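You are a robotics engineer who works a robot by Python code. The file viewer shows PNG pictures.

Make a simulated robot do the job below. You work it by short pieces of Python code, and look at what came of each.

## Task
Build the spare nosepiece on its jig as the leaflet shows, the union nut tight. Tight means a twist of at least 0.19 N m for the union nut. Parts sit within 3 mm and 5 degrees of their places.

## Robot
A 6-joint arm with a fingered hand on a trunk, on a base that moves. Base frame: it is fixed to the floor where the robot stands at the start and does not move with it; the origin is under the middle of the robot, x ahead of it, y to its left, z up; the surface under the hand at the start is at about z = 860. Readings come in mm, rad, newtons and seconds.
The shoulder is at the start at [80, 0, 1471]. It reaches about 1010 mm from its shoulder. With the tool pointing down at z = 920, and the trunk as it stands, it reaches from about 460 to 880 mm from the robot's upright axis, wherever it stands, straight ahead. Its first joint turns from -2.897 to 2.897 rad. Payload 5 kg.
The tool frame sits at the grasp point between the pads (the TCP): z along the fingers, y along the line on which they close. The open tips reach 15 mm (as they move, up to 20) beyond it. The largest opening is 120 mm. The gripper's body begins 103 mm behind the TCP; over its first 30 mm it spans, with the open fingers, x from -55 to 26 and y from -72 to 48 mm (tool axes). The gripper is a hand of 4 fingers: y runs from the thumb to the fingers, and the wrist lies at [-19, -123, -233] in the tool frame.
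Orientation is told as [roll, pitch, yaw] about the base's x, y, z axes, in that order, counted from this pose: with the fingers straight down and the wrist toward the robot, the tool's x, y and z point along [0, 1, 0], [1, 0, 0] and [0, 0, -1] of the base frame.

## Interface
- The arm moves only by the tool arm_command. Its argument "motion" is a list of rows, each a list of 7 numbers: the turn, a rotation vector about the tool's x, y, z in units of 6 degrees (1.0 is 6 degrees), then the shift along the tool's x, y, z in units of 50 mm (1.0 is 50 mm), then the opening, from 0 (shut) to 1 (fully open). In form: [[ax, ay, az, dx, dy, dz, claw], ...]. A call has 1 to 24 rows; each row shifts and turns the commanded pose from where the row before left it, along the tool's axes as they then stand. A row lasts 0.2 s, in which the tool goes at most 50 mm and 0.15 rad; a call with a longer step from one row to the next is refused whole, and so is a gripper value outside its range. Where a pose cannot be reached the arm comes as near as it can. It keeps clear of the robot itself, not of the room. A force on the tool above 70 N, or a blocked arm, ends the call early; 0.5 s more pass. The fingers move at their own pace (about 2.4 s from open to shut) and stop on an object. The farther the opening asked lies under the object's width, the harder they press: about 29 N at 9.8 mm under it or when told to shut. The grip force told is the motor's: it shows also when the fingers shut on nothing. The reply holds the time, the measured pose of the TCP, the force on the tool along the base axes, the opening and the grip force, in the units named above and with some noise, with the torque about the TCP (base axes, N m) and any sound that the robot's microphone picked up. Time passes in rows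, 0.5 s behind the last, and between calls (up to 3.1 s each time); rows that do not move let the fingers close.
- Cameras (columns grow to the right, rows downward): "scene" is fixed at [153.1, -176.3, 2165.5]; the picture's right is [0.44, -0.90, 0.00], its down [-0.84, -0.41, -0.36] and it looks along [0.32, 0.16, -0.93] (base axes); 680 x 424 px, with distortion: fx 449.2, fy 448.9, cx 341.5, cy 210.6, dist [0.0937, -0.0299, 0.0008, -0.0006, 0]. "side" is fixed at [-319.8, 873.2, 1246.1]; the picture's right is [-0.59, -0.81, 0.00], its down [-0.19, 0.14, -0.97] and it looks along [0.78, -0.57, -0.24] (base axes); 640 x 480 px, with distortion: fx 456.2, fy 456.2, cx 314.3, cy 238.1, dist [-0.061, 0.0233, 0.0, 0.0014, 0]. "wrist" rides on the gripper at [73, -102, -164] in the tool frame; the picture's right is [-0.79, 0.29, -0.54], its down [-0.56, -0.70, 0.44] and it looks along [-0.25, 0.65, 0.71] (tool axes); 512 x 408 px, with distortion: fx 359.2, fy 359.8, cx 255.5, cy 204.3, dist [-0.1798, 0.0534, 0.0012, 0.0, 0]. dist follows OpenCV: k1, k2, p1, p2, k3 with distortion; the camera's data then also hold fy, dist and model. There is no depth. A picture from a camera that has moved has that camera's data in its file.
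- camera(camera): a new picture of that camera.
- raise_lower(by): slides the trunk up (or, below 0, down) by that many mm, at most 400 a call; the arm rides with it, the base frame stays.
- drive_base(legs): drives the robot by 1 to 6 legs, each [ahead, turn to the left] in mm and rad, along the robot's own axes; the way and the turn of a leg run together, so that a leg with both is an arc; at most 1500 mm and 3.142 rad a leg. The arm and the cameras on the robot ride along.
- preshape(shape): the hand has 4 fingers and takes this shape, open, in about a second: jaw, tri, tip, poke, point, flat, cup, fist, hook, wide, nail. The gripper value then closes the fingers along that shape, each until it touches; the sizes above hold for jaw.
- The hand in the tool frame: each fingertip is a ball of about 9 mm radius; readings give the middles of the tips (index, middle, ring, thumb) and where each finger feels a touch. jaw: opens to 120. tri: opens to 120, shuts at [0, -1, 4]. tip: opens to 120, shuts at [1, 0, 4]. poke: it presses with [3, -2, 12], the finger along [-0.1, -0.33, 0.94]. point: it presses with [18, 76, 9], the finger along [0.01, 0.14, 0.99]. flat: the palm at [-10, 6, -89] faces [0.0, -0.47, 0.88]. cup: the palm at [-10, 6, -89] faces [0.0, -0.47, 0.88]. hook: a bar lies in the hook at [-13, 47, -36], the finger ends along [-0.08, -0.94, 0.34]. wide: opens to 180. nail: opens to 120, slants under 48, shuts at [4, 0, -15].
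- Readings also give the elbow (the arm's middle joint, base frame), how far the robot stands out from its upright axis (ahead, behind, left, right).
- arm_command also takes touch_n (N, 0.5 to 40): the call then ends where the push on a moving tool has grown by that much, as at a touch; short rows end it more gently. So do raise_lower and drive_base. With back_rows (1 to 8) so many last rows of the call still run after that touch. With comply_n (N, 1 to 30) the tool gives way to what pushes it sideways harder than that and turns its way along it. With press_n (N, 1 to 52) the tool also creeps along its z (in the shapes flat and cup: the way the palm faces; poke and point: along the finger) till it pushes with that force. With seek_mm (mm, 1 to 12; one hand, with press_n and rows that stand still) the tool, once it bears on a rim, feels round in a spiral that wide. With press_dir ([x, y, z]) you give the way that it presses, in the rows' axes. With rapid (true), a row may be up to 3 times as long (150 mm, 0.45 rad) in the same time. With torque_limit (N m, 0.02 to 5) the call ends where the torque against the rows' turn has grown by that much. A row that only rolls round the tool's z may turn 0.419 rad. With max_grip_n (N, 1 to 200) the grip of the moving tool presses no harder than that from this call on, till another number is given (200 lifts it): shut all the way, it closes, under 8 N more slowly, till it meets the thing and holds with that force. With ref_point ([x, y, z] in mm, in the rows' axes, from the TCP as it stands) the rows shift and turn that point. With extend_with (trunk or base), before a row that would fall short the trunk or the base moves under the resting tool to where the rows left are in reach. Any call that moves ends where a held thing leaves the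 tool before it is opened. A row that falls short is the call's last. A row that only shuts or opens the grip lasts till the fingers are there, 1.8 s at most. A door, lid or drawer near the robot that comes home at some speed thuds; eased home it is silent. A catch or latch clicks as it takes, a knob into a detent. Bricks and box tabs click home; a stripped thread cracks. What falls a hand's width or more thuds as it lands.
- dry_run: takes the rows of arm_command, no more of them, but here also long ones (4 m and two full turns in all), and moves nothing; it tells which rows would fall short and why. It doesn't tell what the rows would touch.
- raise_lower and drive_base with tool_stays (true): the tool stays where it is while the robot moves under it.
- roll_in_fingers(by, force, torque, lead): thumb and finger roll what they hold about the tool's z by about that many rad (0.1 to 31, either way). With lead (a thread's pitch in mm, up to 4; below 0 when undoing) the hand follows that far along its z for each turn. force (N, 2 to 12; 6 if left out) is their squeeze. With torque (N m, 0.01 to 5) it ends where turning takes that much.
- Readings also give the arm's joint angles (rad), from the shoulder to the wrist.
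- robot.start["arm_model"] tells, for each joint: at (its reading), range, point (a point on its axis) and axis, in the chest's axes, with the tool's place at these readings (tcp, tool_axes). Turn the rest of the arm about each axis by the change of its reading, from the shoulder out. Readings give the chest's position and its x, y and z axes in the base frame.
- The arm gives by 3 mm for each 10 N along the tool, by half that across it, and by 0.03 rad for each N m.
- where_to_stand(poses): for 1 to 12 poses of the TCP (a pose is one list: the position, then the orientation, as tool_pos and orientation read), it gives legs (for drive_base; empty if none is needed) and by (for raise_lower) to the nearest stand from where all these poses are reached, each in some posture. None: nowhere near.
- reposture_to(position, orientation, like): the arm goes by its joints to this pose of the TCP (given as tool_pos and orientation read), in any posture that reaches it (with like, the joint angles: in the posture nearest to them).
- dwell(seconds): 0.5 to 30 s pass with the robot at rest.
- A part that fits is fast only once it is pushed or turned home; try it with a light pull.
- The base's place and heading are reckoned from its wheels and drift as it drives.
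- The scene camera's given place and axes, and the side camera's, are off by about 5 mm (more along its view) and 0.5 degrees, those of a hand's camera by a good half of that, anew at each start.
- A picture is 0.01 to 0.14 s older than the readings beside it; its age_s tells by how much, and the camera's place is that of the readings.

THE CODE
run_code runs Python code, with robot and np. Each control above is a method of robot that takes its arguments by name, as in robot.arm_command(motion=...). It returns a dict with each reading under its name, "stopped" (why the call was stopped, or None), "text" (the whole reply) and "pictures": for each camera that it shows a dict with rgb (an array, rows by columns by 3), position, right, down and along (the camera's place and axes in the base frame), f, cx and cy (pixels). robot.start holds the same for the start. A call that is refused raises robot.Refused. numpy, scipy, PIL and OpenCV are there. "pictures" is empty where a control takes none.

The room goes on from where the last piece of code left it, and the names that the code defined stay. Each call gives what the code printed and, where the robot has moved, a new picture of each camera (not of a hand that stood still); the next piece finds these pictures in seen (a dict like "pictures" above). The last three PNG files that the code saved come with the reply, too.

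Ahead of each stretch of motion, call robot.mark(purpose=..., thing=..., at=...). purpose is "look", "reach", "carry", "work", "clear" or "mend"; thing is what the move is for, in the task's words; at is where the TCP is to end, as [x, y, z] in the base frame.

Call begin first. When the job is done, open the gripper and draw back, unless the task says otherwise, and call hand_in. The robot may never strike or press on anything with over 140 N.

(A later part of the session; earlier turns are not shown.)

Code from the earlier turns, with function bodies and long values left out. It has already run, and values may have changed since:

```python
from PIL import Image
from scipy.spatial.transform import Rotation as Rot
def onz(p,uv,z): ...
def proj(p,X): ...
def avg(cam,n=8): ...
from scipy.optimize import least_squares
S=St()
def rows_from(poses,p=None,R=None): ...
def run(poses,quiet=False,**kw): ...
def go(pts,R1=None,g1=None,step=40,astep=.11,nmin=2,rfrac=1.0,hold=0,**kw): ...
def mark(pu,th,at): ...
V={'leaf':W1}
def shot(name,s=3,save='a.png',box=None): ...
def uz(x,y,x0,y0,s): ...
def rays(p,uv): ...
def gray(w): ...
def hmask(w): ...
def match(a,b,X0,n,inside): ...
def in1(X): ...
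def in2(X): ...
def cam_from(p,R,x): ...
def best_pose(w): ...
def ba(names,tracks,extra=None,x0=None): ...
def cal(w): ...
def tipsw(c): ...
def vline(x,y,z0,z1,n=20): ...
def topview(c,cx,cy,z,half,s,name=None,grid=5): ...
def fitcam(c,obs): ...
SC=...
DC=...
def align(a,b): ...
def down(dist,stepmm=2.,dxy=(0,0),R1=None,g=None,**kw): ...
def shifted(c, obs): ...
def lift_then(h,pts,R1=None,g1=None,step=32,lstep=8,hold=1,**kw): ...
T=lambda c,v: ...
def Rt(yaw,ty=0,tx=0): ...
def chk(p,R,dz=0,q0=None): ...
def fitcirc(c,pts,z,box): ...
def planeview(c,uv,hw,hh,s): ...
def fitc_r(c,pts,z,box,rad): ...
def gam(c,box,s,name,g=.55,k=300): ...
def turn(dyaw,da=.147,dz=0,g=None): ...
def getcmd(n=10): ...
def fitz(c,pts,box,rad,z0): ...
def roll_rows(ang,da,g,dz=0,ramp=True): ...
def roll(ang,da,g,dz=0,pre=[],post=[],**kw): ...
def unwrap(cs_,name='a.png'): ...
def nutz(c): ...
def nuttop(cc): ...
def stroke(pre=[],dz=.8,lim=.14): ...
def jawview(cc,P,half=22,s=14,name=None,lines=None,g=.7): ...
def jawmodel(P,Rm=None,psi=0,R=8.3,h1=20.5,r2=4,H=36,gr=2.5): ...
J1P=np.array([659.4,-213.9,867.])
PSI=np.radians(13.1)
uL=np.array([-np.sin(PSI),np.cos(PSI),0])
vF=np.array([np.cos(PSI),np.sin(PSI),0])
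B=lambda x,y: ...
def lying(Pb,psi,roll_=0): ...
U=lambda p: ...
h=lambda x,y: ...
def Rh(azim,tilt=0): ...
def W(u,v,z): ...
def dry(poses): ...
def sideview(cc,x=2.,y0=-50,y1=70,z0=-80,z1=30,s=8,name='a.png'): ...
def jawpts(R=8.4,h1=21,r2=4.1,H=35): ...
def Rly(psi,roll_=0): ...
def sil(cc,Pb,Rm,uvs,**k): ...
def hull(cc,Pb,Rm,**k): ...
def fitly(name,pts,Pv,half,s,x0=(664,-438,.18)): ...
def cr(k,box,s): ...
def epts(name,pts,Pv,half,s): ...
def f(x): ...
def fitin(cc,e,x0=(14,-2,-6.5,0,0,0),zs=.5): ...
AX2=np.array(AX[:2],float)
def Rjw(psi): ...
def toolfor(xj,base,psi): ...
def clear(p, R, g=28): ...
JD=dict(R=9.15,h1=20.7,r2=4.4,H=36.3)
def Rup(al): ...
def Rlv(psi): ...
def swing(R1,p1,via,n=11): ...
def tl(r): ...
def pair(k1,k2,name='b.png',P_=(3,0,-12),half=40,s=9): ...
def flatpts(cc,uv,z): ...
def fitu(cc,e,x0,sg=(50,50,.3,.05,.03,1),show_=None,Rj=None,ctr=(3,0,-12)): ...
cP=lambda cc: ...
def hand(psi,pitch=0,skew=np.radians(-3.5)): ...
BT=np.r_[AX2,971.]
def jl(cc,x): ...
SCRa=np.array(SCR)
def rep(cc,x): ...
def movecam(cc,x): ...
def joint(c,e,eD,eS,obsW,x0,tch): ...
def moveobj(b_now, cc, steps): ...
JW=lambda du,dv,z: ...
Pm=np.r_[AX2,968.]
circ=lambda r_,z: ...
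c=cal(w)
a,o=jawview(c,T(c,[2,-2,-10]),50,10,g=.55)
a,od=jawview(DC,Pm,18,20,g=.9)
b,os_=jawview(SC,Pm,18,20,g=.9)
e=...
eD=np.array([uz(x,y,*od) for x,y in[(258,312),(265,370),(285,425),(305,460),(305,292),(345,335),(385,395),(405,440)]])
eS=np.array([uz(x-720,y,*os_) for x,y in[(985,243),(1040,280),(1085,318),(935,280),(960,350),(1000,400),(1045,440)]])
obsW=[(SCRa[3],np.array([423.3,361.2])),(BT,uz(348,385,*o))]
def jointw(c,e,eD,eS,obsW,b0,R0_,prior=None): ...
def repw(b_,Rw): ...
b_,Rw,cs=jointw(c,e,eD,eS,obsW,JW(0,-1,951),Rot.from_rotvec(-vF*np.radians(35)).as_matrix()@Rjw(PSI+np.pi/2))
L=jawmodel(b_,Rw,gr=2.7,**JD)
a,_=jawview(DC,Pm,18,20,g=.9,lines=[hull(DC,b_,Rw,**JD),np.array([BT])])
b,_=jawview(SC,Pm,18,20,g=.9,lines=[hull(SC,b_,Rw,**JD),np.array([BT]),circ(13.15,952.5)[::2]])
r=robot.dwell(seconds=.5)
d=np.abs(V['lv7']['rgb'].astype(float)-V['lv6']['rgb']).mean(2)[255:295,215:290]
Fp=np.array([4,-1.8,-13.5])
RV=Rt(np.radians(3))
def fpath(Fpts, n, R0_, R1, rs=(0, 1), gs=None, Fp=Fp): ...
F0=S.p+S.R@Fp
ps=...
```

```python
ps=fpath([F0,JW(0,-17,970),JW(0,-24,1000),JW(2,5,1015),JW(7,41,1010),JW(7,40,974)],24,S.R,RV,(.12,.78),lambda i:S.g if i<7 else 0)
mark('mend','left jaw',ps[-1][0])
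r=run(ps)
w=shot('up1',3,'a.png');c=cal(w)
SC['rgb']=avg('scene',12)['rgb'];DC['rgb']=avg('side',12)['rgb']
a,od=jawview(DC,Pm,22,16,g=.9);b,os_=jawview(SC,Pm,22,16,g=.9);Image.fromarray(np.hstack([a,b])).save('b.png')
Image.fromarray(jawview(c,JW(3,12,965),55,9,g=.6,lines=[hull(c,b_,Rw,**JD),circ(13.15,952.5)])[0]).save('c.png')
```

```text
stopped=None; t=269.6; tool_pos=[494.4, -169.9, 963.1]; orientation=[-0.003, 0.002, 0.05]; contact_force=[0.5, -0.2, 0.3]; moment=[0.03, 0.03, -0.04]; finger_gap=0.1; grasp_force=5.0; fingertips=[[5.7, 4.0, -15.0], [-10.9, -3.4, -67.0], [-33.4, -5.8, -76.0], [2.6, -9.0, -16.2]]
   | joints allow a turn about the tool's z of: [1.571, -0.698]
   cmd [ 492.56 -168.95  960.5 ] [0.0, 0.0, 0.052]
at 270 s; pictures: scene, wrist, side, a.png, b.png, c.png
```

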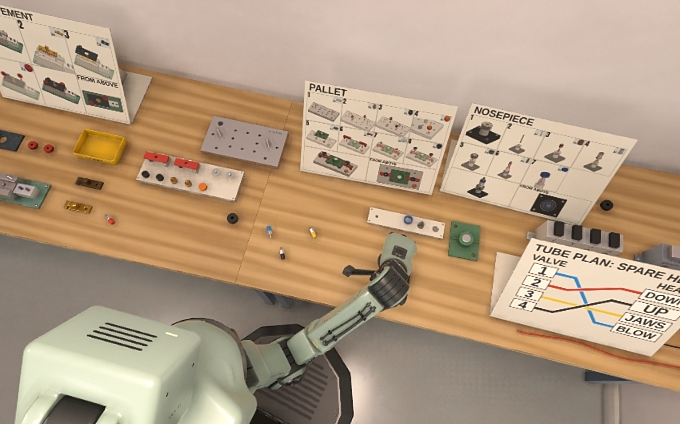

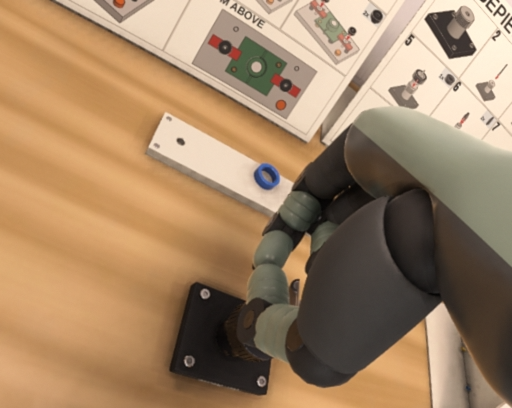

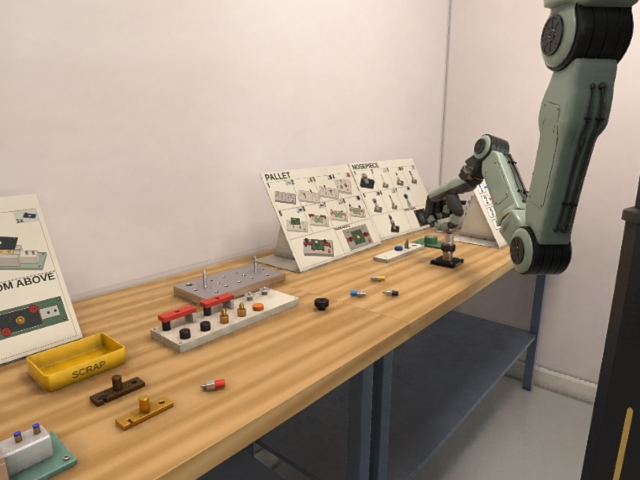

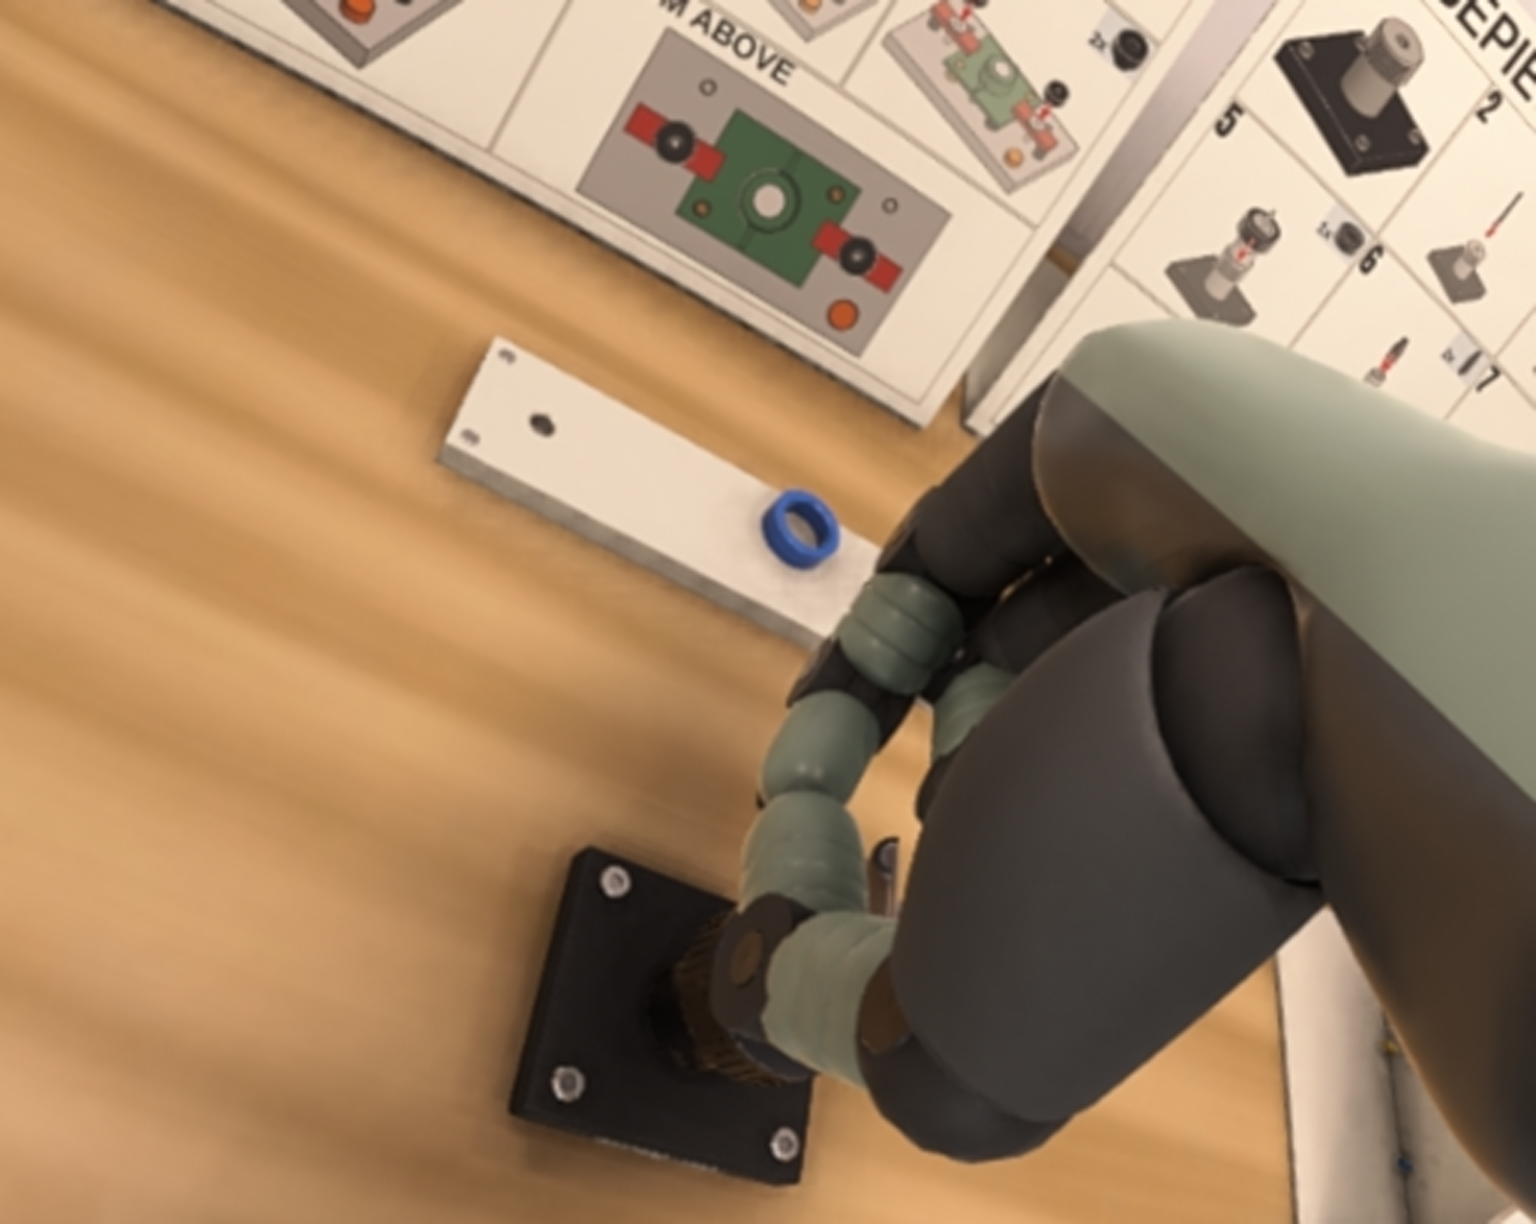

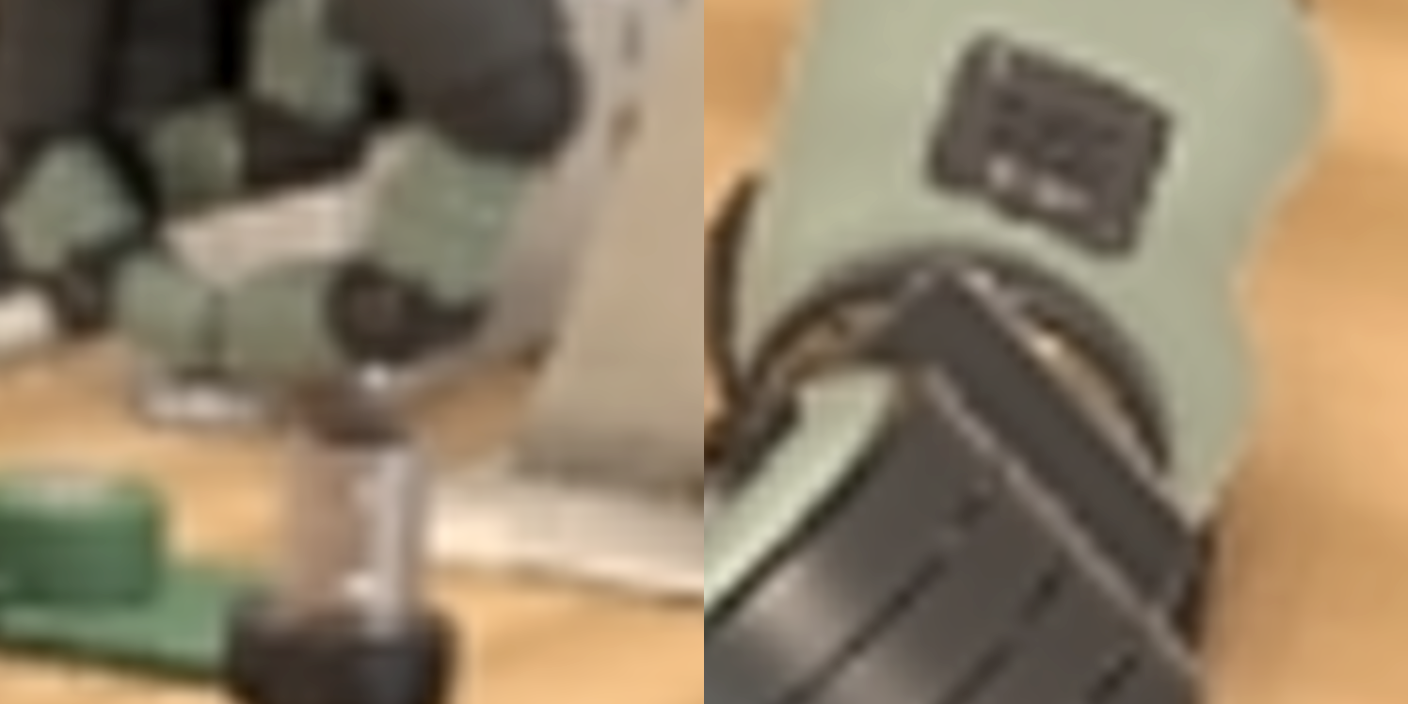

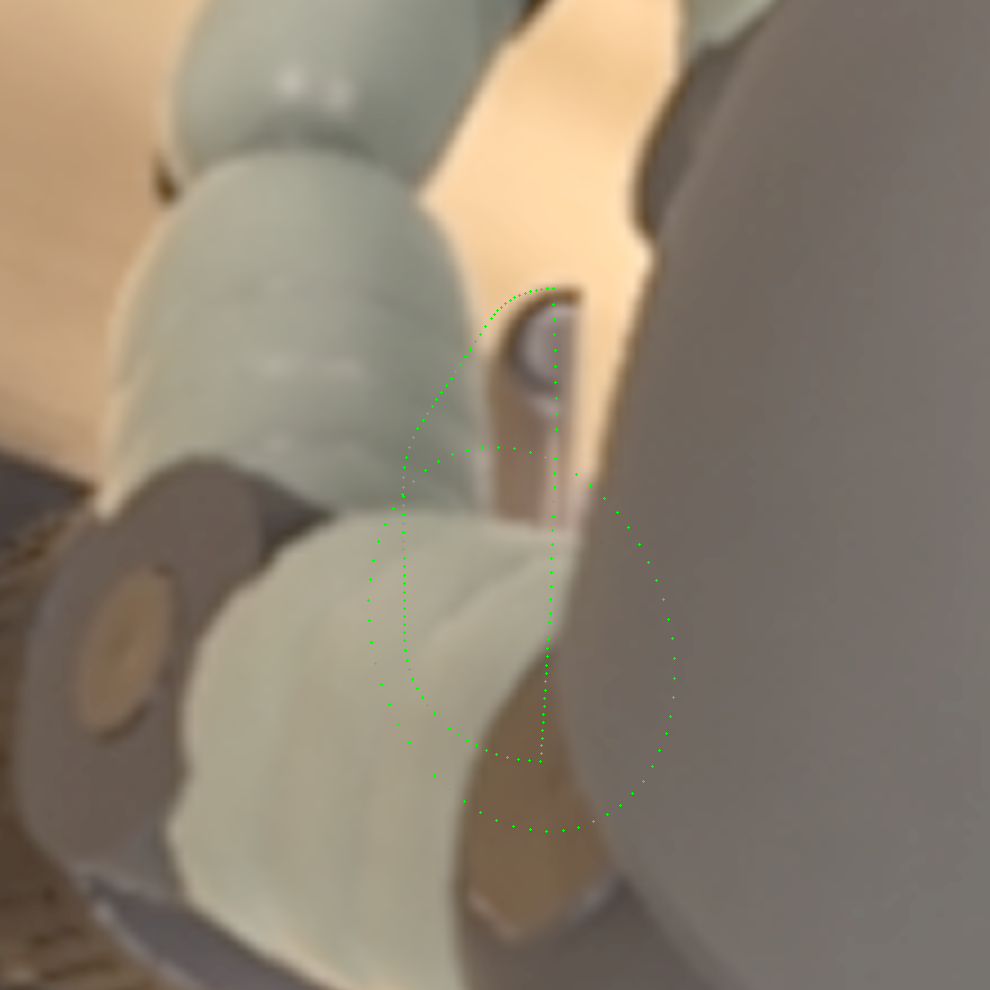

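```python
cs=nutz(c);print(cs['tp'],S.p)
_,o=jawview(c,JW(3,12,965),55,9)
rel=lambda X:np.array([(X-JW(0,0,0))@vF,(X-JW(0,0,0))@uL,X[2]]).round(1)
for z in(978,979.3,980.5): print('tip centre',rel(onz(cs,uz(572,348,*o),z)))
print('F',rel(T(cs,Fp)),'idx',rel(T(cs,r['fingertips'][0])),'thb',rel(T(cs,r['fingertips'][3])))
print('model tip',rel(b_+Rw[:,2]*35.5))
```

```text
shift [ 0.1   0.47 -0.55] [-0.2  0.1  0.2 -0.  -0.  -0.1]
[ 493.46 -169.6   961.89] [ 492.56 -168.95  960.5 ]
tip centre [  7.4  18.1 978. ]
tip centre [  6.6  19.  979.3]
tip centre [  5.9  19.9 980.5]
F [  7.8  39.2 975.4] idx [ 13.8  39.8 976.9] thb [  0.4  39.1 978.1]
model tip [  5.1  20.2 980.3]
at 270 s; pictures: none, as the robot has not moved
```

```python
Fa=T(cs,Fp);off=S.p-Fa
wp=[(7.2,36.5,973),(6.6,33,971.3),(6,30,970.8),(5.3,27.3,970.8),(4.5,24.8,970.8),(3.7,22.4,970.8),(2.9,20.2,970.8),(2.1,18.2,970.8),(1.4,16.6,970.8),(1,15.6,970.8)]
ps=[(JW(*w_)+off,S.R,0) for w_ in wp]
mark('mend','left jaw',ps[-1][0])
r=run(ps,touch_n=3)
w=shot('up2',3,None);c=cal(w);cs=nutz(c);print('F',rel(T(cs,Fp)))
DC['rgb']=avg('side',16)['rgb']
bU,RU=JW(0,0,945.5),Rjw(PSI+np.pi/2)
a,od=jawview(DC,Pm,22,16,g=.9);b,_=jawview(DC,Pm,22,16,g=.9,lines=[hull(DC,bU,RU,**JD)]);Image.fromarray(np.hstack([a,b])).save('b.png')
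Image.fromarray(jawview(cs,JW(0,4,970),45,11,g=.6,lines=[hull(cs,bU,RU,**JD),circ(13.15,952.5),np.array([BT])])[0]).save('c.png')
```

```text
stopped=None; t=272.1; tool_pos=[492.1, -194.2, 956.6]; orientation=[-0.002, 0.002, 0.05]; contact_force=[-1.2, 0.4, -0.1]; moment=[0.02, -0.01, 0.03]; finger_gap=0.1; grasp_force=4.4; fingertips=[[5.7, 4.0, -15.0], [-10.9, -3.4, -67.0], [-33.4, -5.8, -76.0], [2.6, -9.0, -16.2]]
   | joints allow a turn about the tool's z of: [1.571, -0.698]
   cmd [ 491.32 -193.46  955.91] [0.0, 0.0, 0.052]
shift [-0.26  1.06 -0.71] [-0.2 -0.2  0.3  0.3 -0.3 -0.1]
F [ -0.   15.5 970.4]
at 272 s; pictures: scene, wrist, side, b.png, c.png
```

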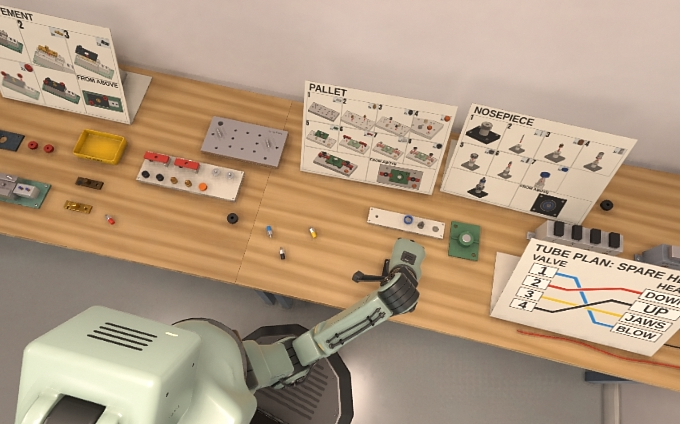

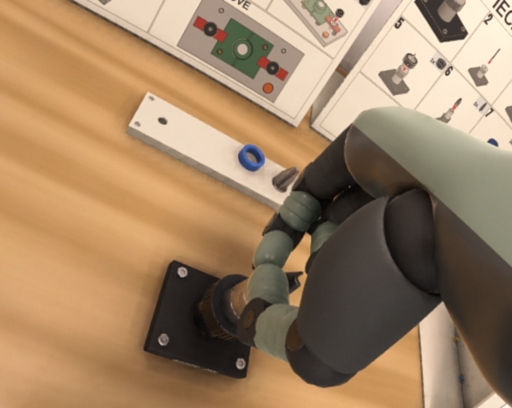

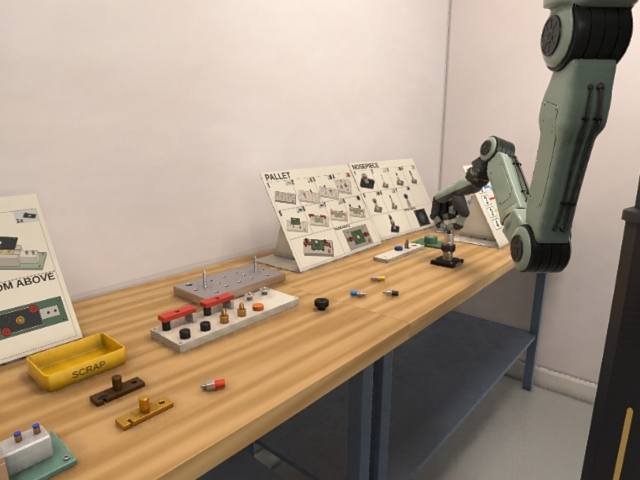

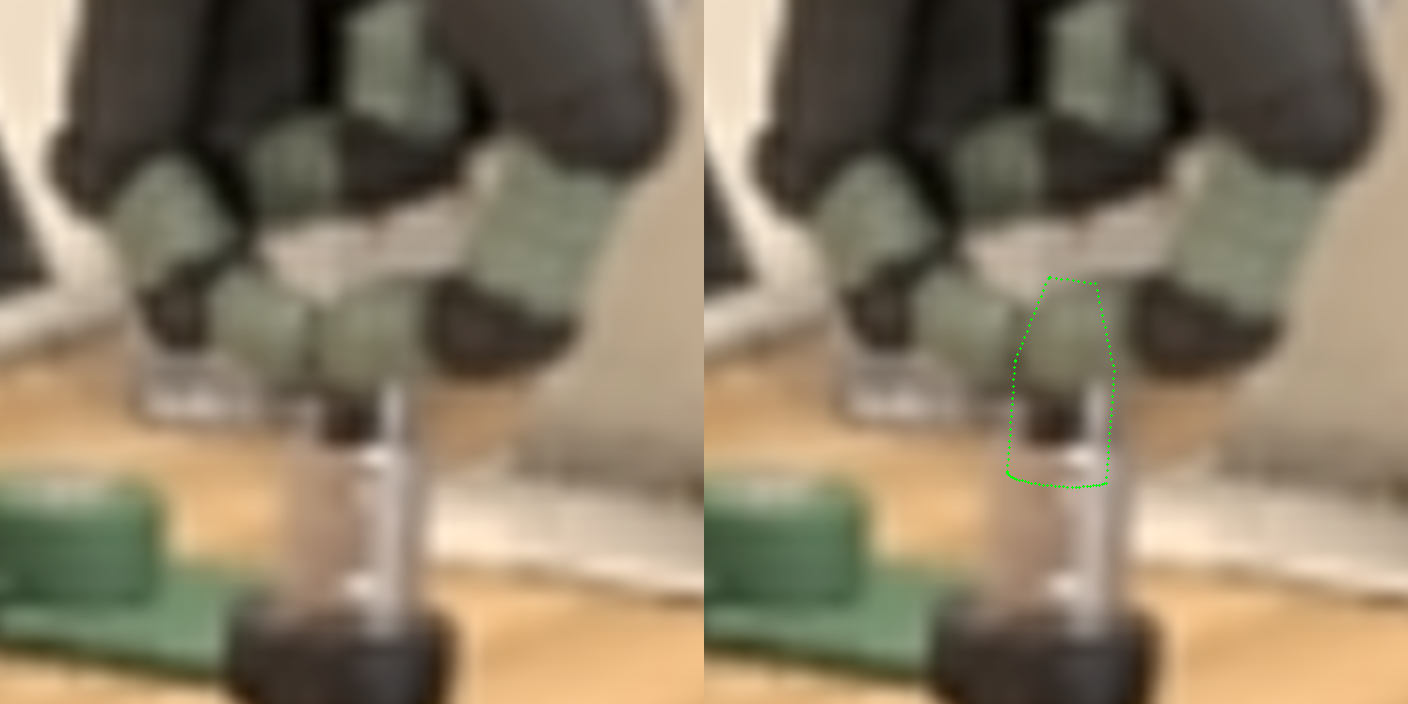

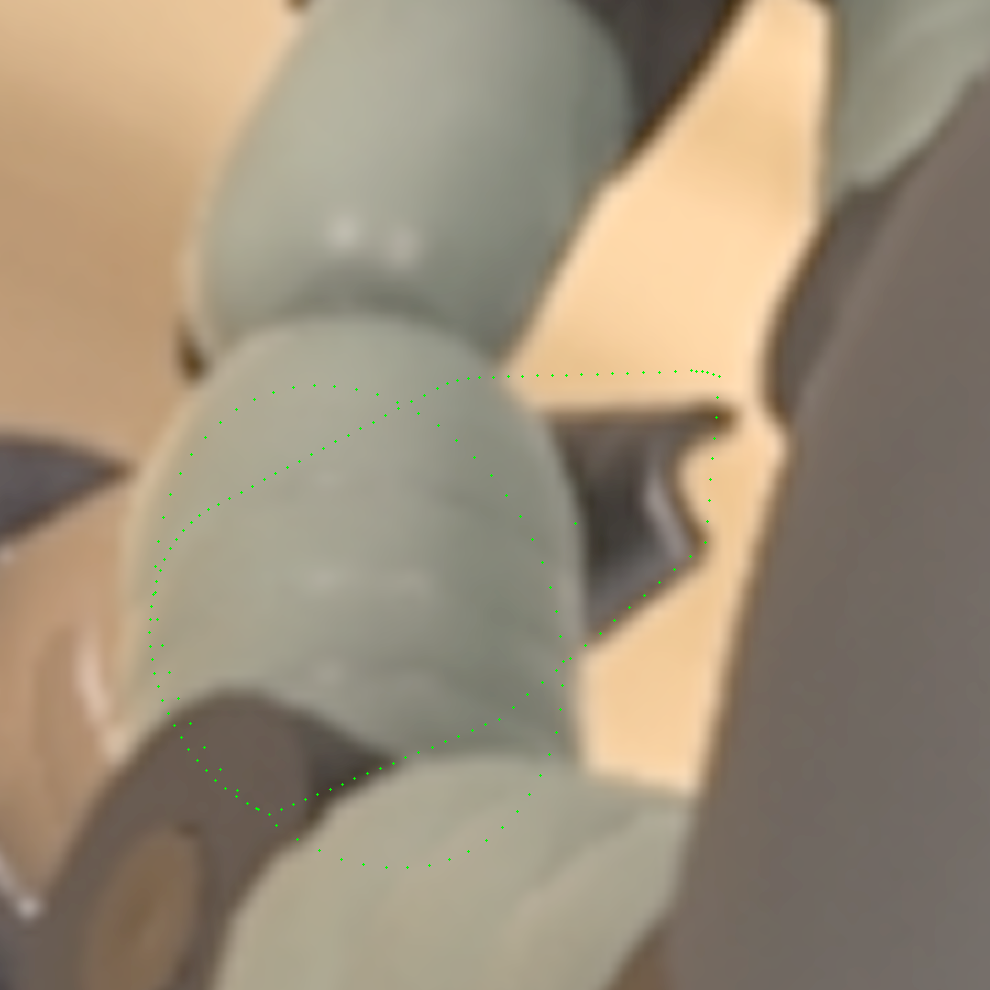

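```python
tg=JW(22,14,1012)
mark('clear','left jaw',tg)
r=go([S.p+uL*9+[0,0,8],JW(6,20,995),tg],Rt(.12),step=14)
r=robot.preshape(shape='tip');S.g=1;S.r=r
w=shot('up3',3,'a.png');c=cal(w);cs=nutz(c)
DC['rgb']=avg('side',24)['rgb']
a,od=jawview(DC,Pm,18,20,g=.9);b,_=jawview(DC,Pm,18,20,g=.9,lines=[hull(DC,bU,RU,**JD)]);Image.fromarray(np.hstack([a,b])).save('b.png')
a,o=jawview(cs,JW(0,0,965),40,12,g=.6,lines=[hull(cs,bU,RU,**JD),circ(13.15,952.5),np.array([BT])]);Image.fromarray(a).save('c.png')
```

```text
stopped=None; t=273.7; tool_pos=[511.9, -186.4, 1013.3]; orientation=[-0.002, 0.004, 0.119]; contact_force=[-0.7, 0.1, -0.3]; moment=[0.0, 0.01, 0.02]; finger_gap=0.1; grasp_force=4.8; fingertips=[[5.7, 4.0, -15.0], [-10.9, -3.4, -67.0], [-33.4, -5.8, -76.0], [2.6, -9.0, -16.2]]
   | joints allow a turn about the tool's z of: [1.396, -0.349]
   cmd [ 511.05 -186.98 1012.  ] [0.0, 0.0, 0.12]
shift [-0.22  0.15 -0.21] [-0.1  0.1  0.1 -0. ]
at 275 s; pictures: scene, wrist, side, a.png, b.png, c.png
```

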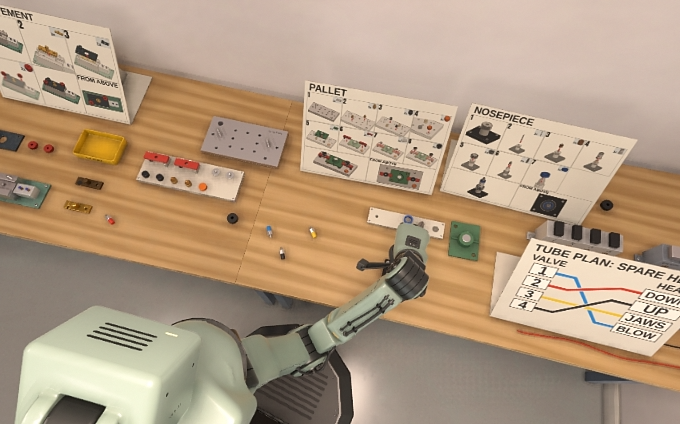

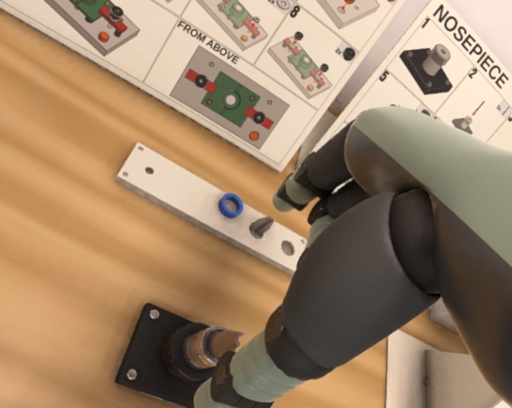

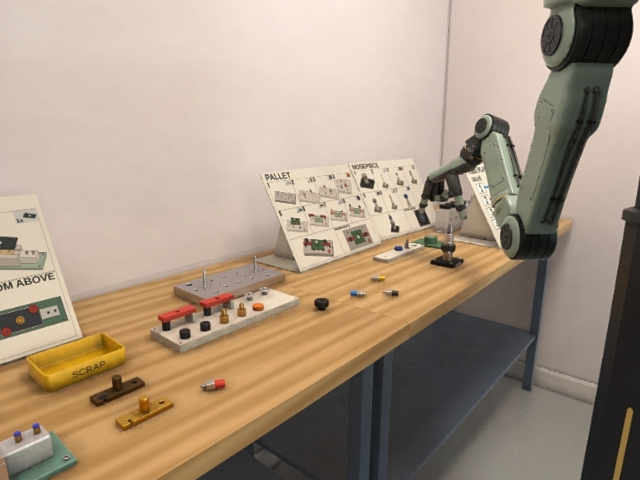

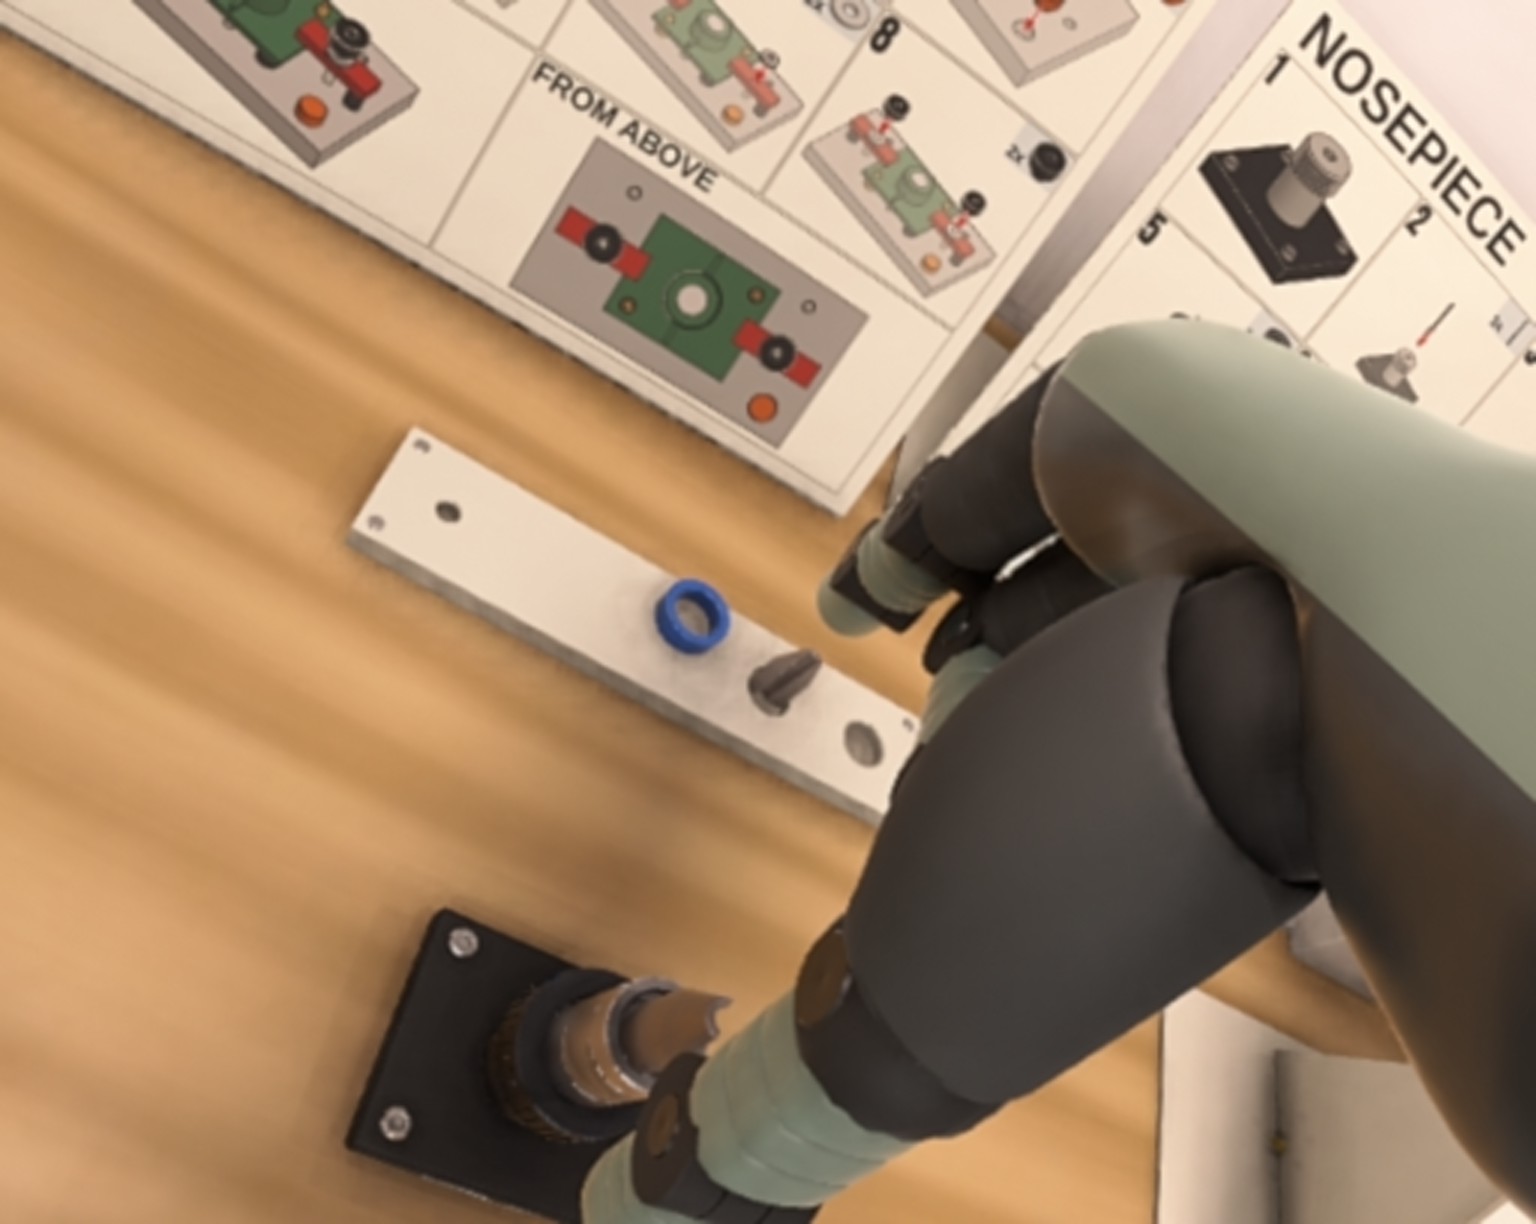

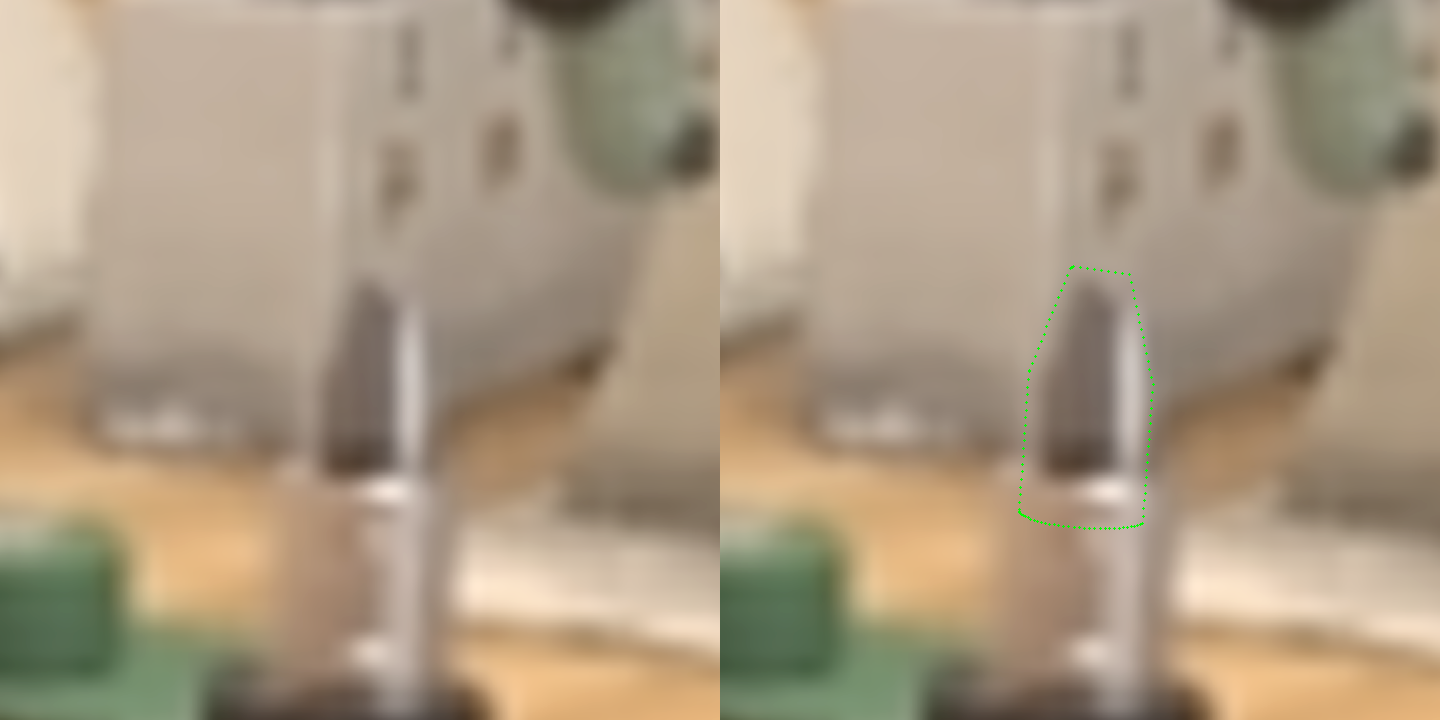

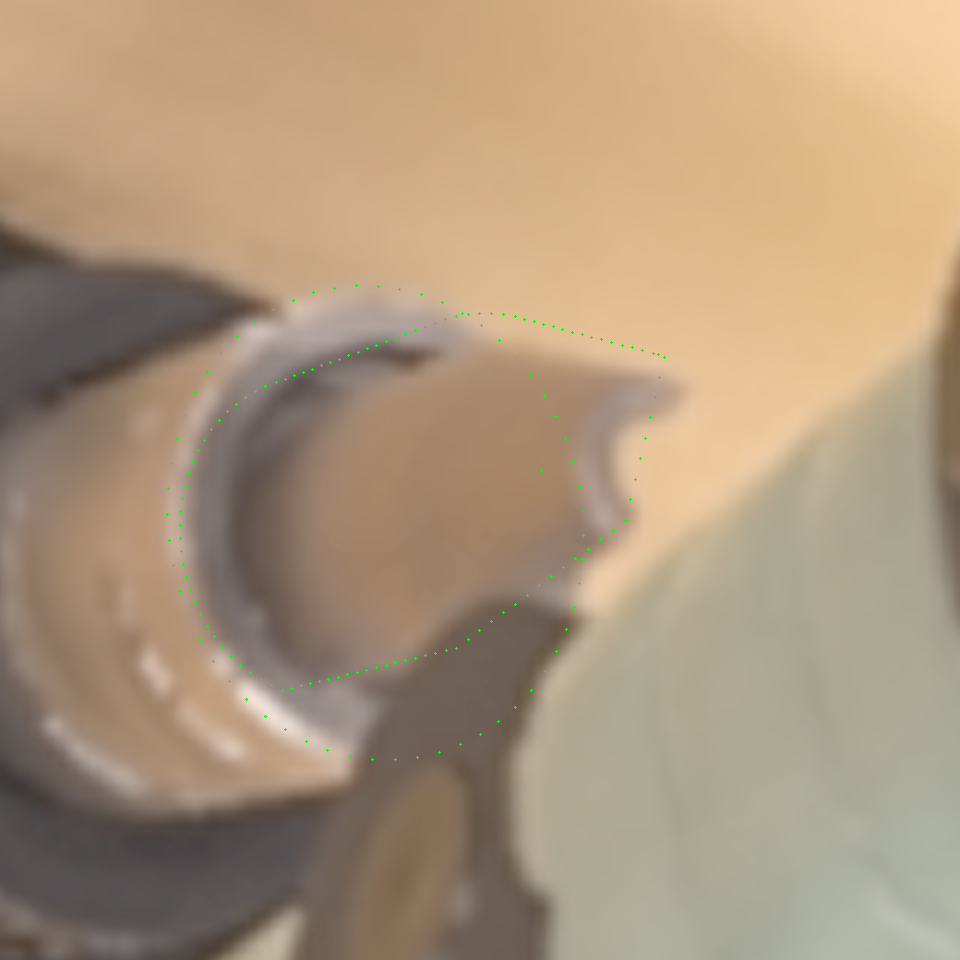

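```python
c3=cs;o3=o
c2=nutz(cal(V['up2']));_,o2=jawview(c2,JW(0,4,970),45,11)
A3=[uz(686,388,*o3),uz(632,532,*o3)];A2=[uz(742,412,*o2),uz(708,548,*o2)]
e3=np.array([uz(x,y,*o3) for x,y in[(500,340),(600,365),(680,380),(420,365),(620,548),(400,665)]])
e2=np.array([uz(x,y,*o2) for x,y in[(545,412),(640,408),(730,403),(700,562),(600,635)]])
def f(x):
    Rw=Rjw(x[3]);b=JW(x[0],x[1],x[2]);k=dict(JD,r2=x[4],R=x[5])
    tc=[b+Rw@[0,s_*x[4],JD['H']] for s_ in(-1,1)]
    return np.r_[np.ravel([proj(c3,tc[i])-A3[i] for i in(0,1)]),np.ravel([proj(c2,tc[i])-A2[i] for i in(0,1)]),sil(c3,b,Rw,e3,**k),sil(c2,b,Rw,e2,**k),x[0]/1.5,x[1]/1.5]
s=least_squares(f,[0,0,945.5,1.6,4.3,9]);x=s.x;print(x,np.degrees(x[3]),s.fun.round(1),'top',x[2]+JD['H'])
bU,RU=JW(*x[:3]),Rjw(x[3]);k=dict(JD,r2=x[4],R=x[5])
a=jawview(c3,JW(0,0,965),30,12,g=.6,lines=jawmodel(bU,RU,gr=2.6,**k)+[circ(13.15,952.5)])[0];b=jawview(c2,JW(0,4,970),30,12,g=.6,lines=jawmodel(bU,RU,gr=2.6,**k))[0];Image.fromarray(np.hstack([a,b])).save('c.png')
```

```text
shift [-0.26  1.06 -0.71] [-0.2 -0.2  0.3  0.3 -0.3 -0.1]
[ -0.66  -1.2  945.22   1.66   4.04   8.56] 95.1782391994536 [-0.1  0.1  0.  -0.2 -0.  -0.2  0.3  0.5  0.3  0.   0.5 -0.   0.7  0.3 -0.4 -0.4  0.1 -0.  -0.3 -0.4 -0.8] top 981.516975330251
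at 275 s; pictures: c.png
```

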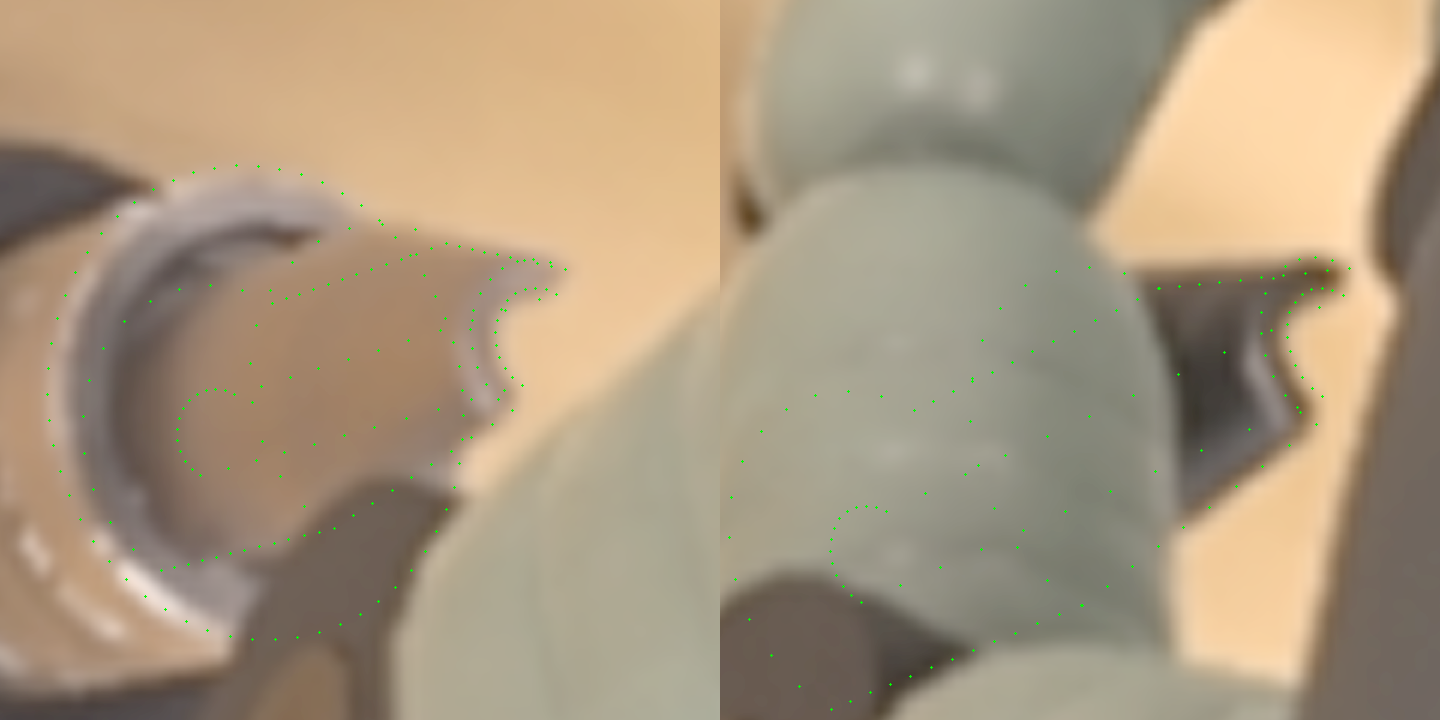

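```python
JD=dict(R=8.8,h1=20.5,r2=4.2,H=36.3)
J1B,J1R=bU.copy(),RU.copy()
RP=Rt(PSI,0,.2);PC=np.array([1.6,-1.0,4.5])
J1T=np.r_[J1P[:2],896.]+2.6*vF
tg=J1T-RP@PC+[0,0,20]
print(chk(tg,RP,-60),chk(tg-[0,0,20],RP,-60),chk(JW(0,-2.6,989)-Rt(np.radians(5)-np.pi/2,0,.2)@PC,Rt(np.radians(5)-np.pi/2,0,.2),-60),sep='\n')
mark('reach','right jaw',tg-[0,0,20])
r=go([S.p+vF*70+[0,0,5],tg+[-8,0,35],tg],RP,19/120,step=24,hold=1)
w=shot('jb1',3,'a.png');c=cal(w);print(c['tp'])
a,o=jawview(c,J1P+[0,0,18],40,12,g=.6);Image.fromarray(a).save('b.png')
```

```text
q=[ 0.57  0.34  0.    1.6   0.59 -1.32 -0.76] e=0.000 elbow=[ 226.  -92. 1039.] wrist=[ 504. -272. 1125.]
q=[ 0.57  0.33  0.    1.55  0.6  -1.27 -0.8 ] e=0.000 elbow=[ 222.  -90. 1038.] wrist=[ 504. -272. 1105.]
q=[ 0.12  0.13  0.    2.13 -0.88 -1.88  0.92] e=0.000 elbow=[ 173.  -10. 1012.] wrist=[ 458.  -44. 1198.]
stopped=None; t=277.3; tool_pos=[663.6, -217.5, 923.2]; orientation=[-0.001, -0.2, 0.23]; contact_force=[-0.2, -0.6, -0.2]; moment=[-0.01, -0.01, -0.03]; finger_gap=21.3; grasp_force=0.0; fingertips=[[1.8, 18.9, 4.8], [-11.6, -4.0, -54.9], [-33.1, -7.2, -64.3], [-0.1, -20.2, 3.6]]
   | joints allow a turn about the tool's z of: [2.618, -2.269]
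   cmd [ 662.38 -214.85  920.61] [0.0, -0.2, 0.229]
[ 663.49 -219.15  923.29]
at 277 s; pictures: scene, wrist, side, a.png, b.png
```

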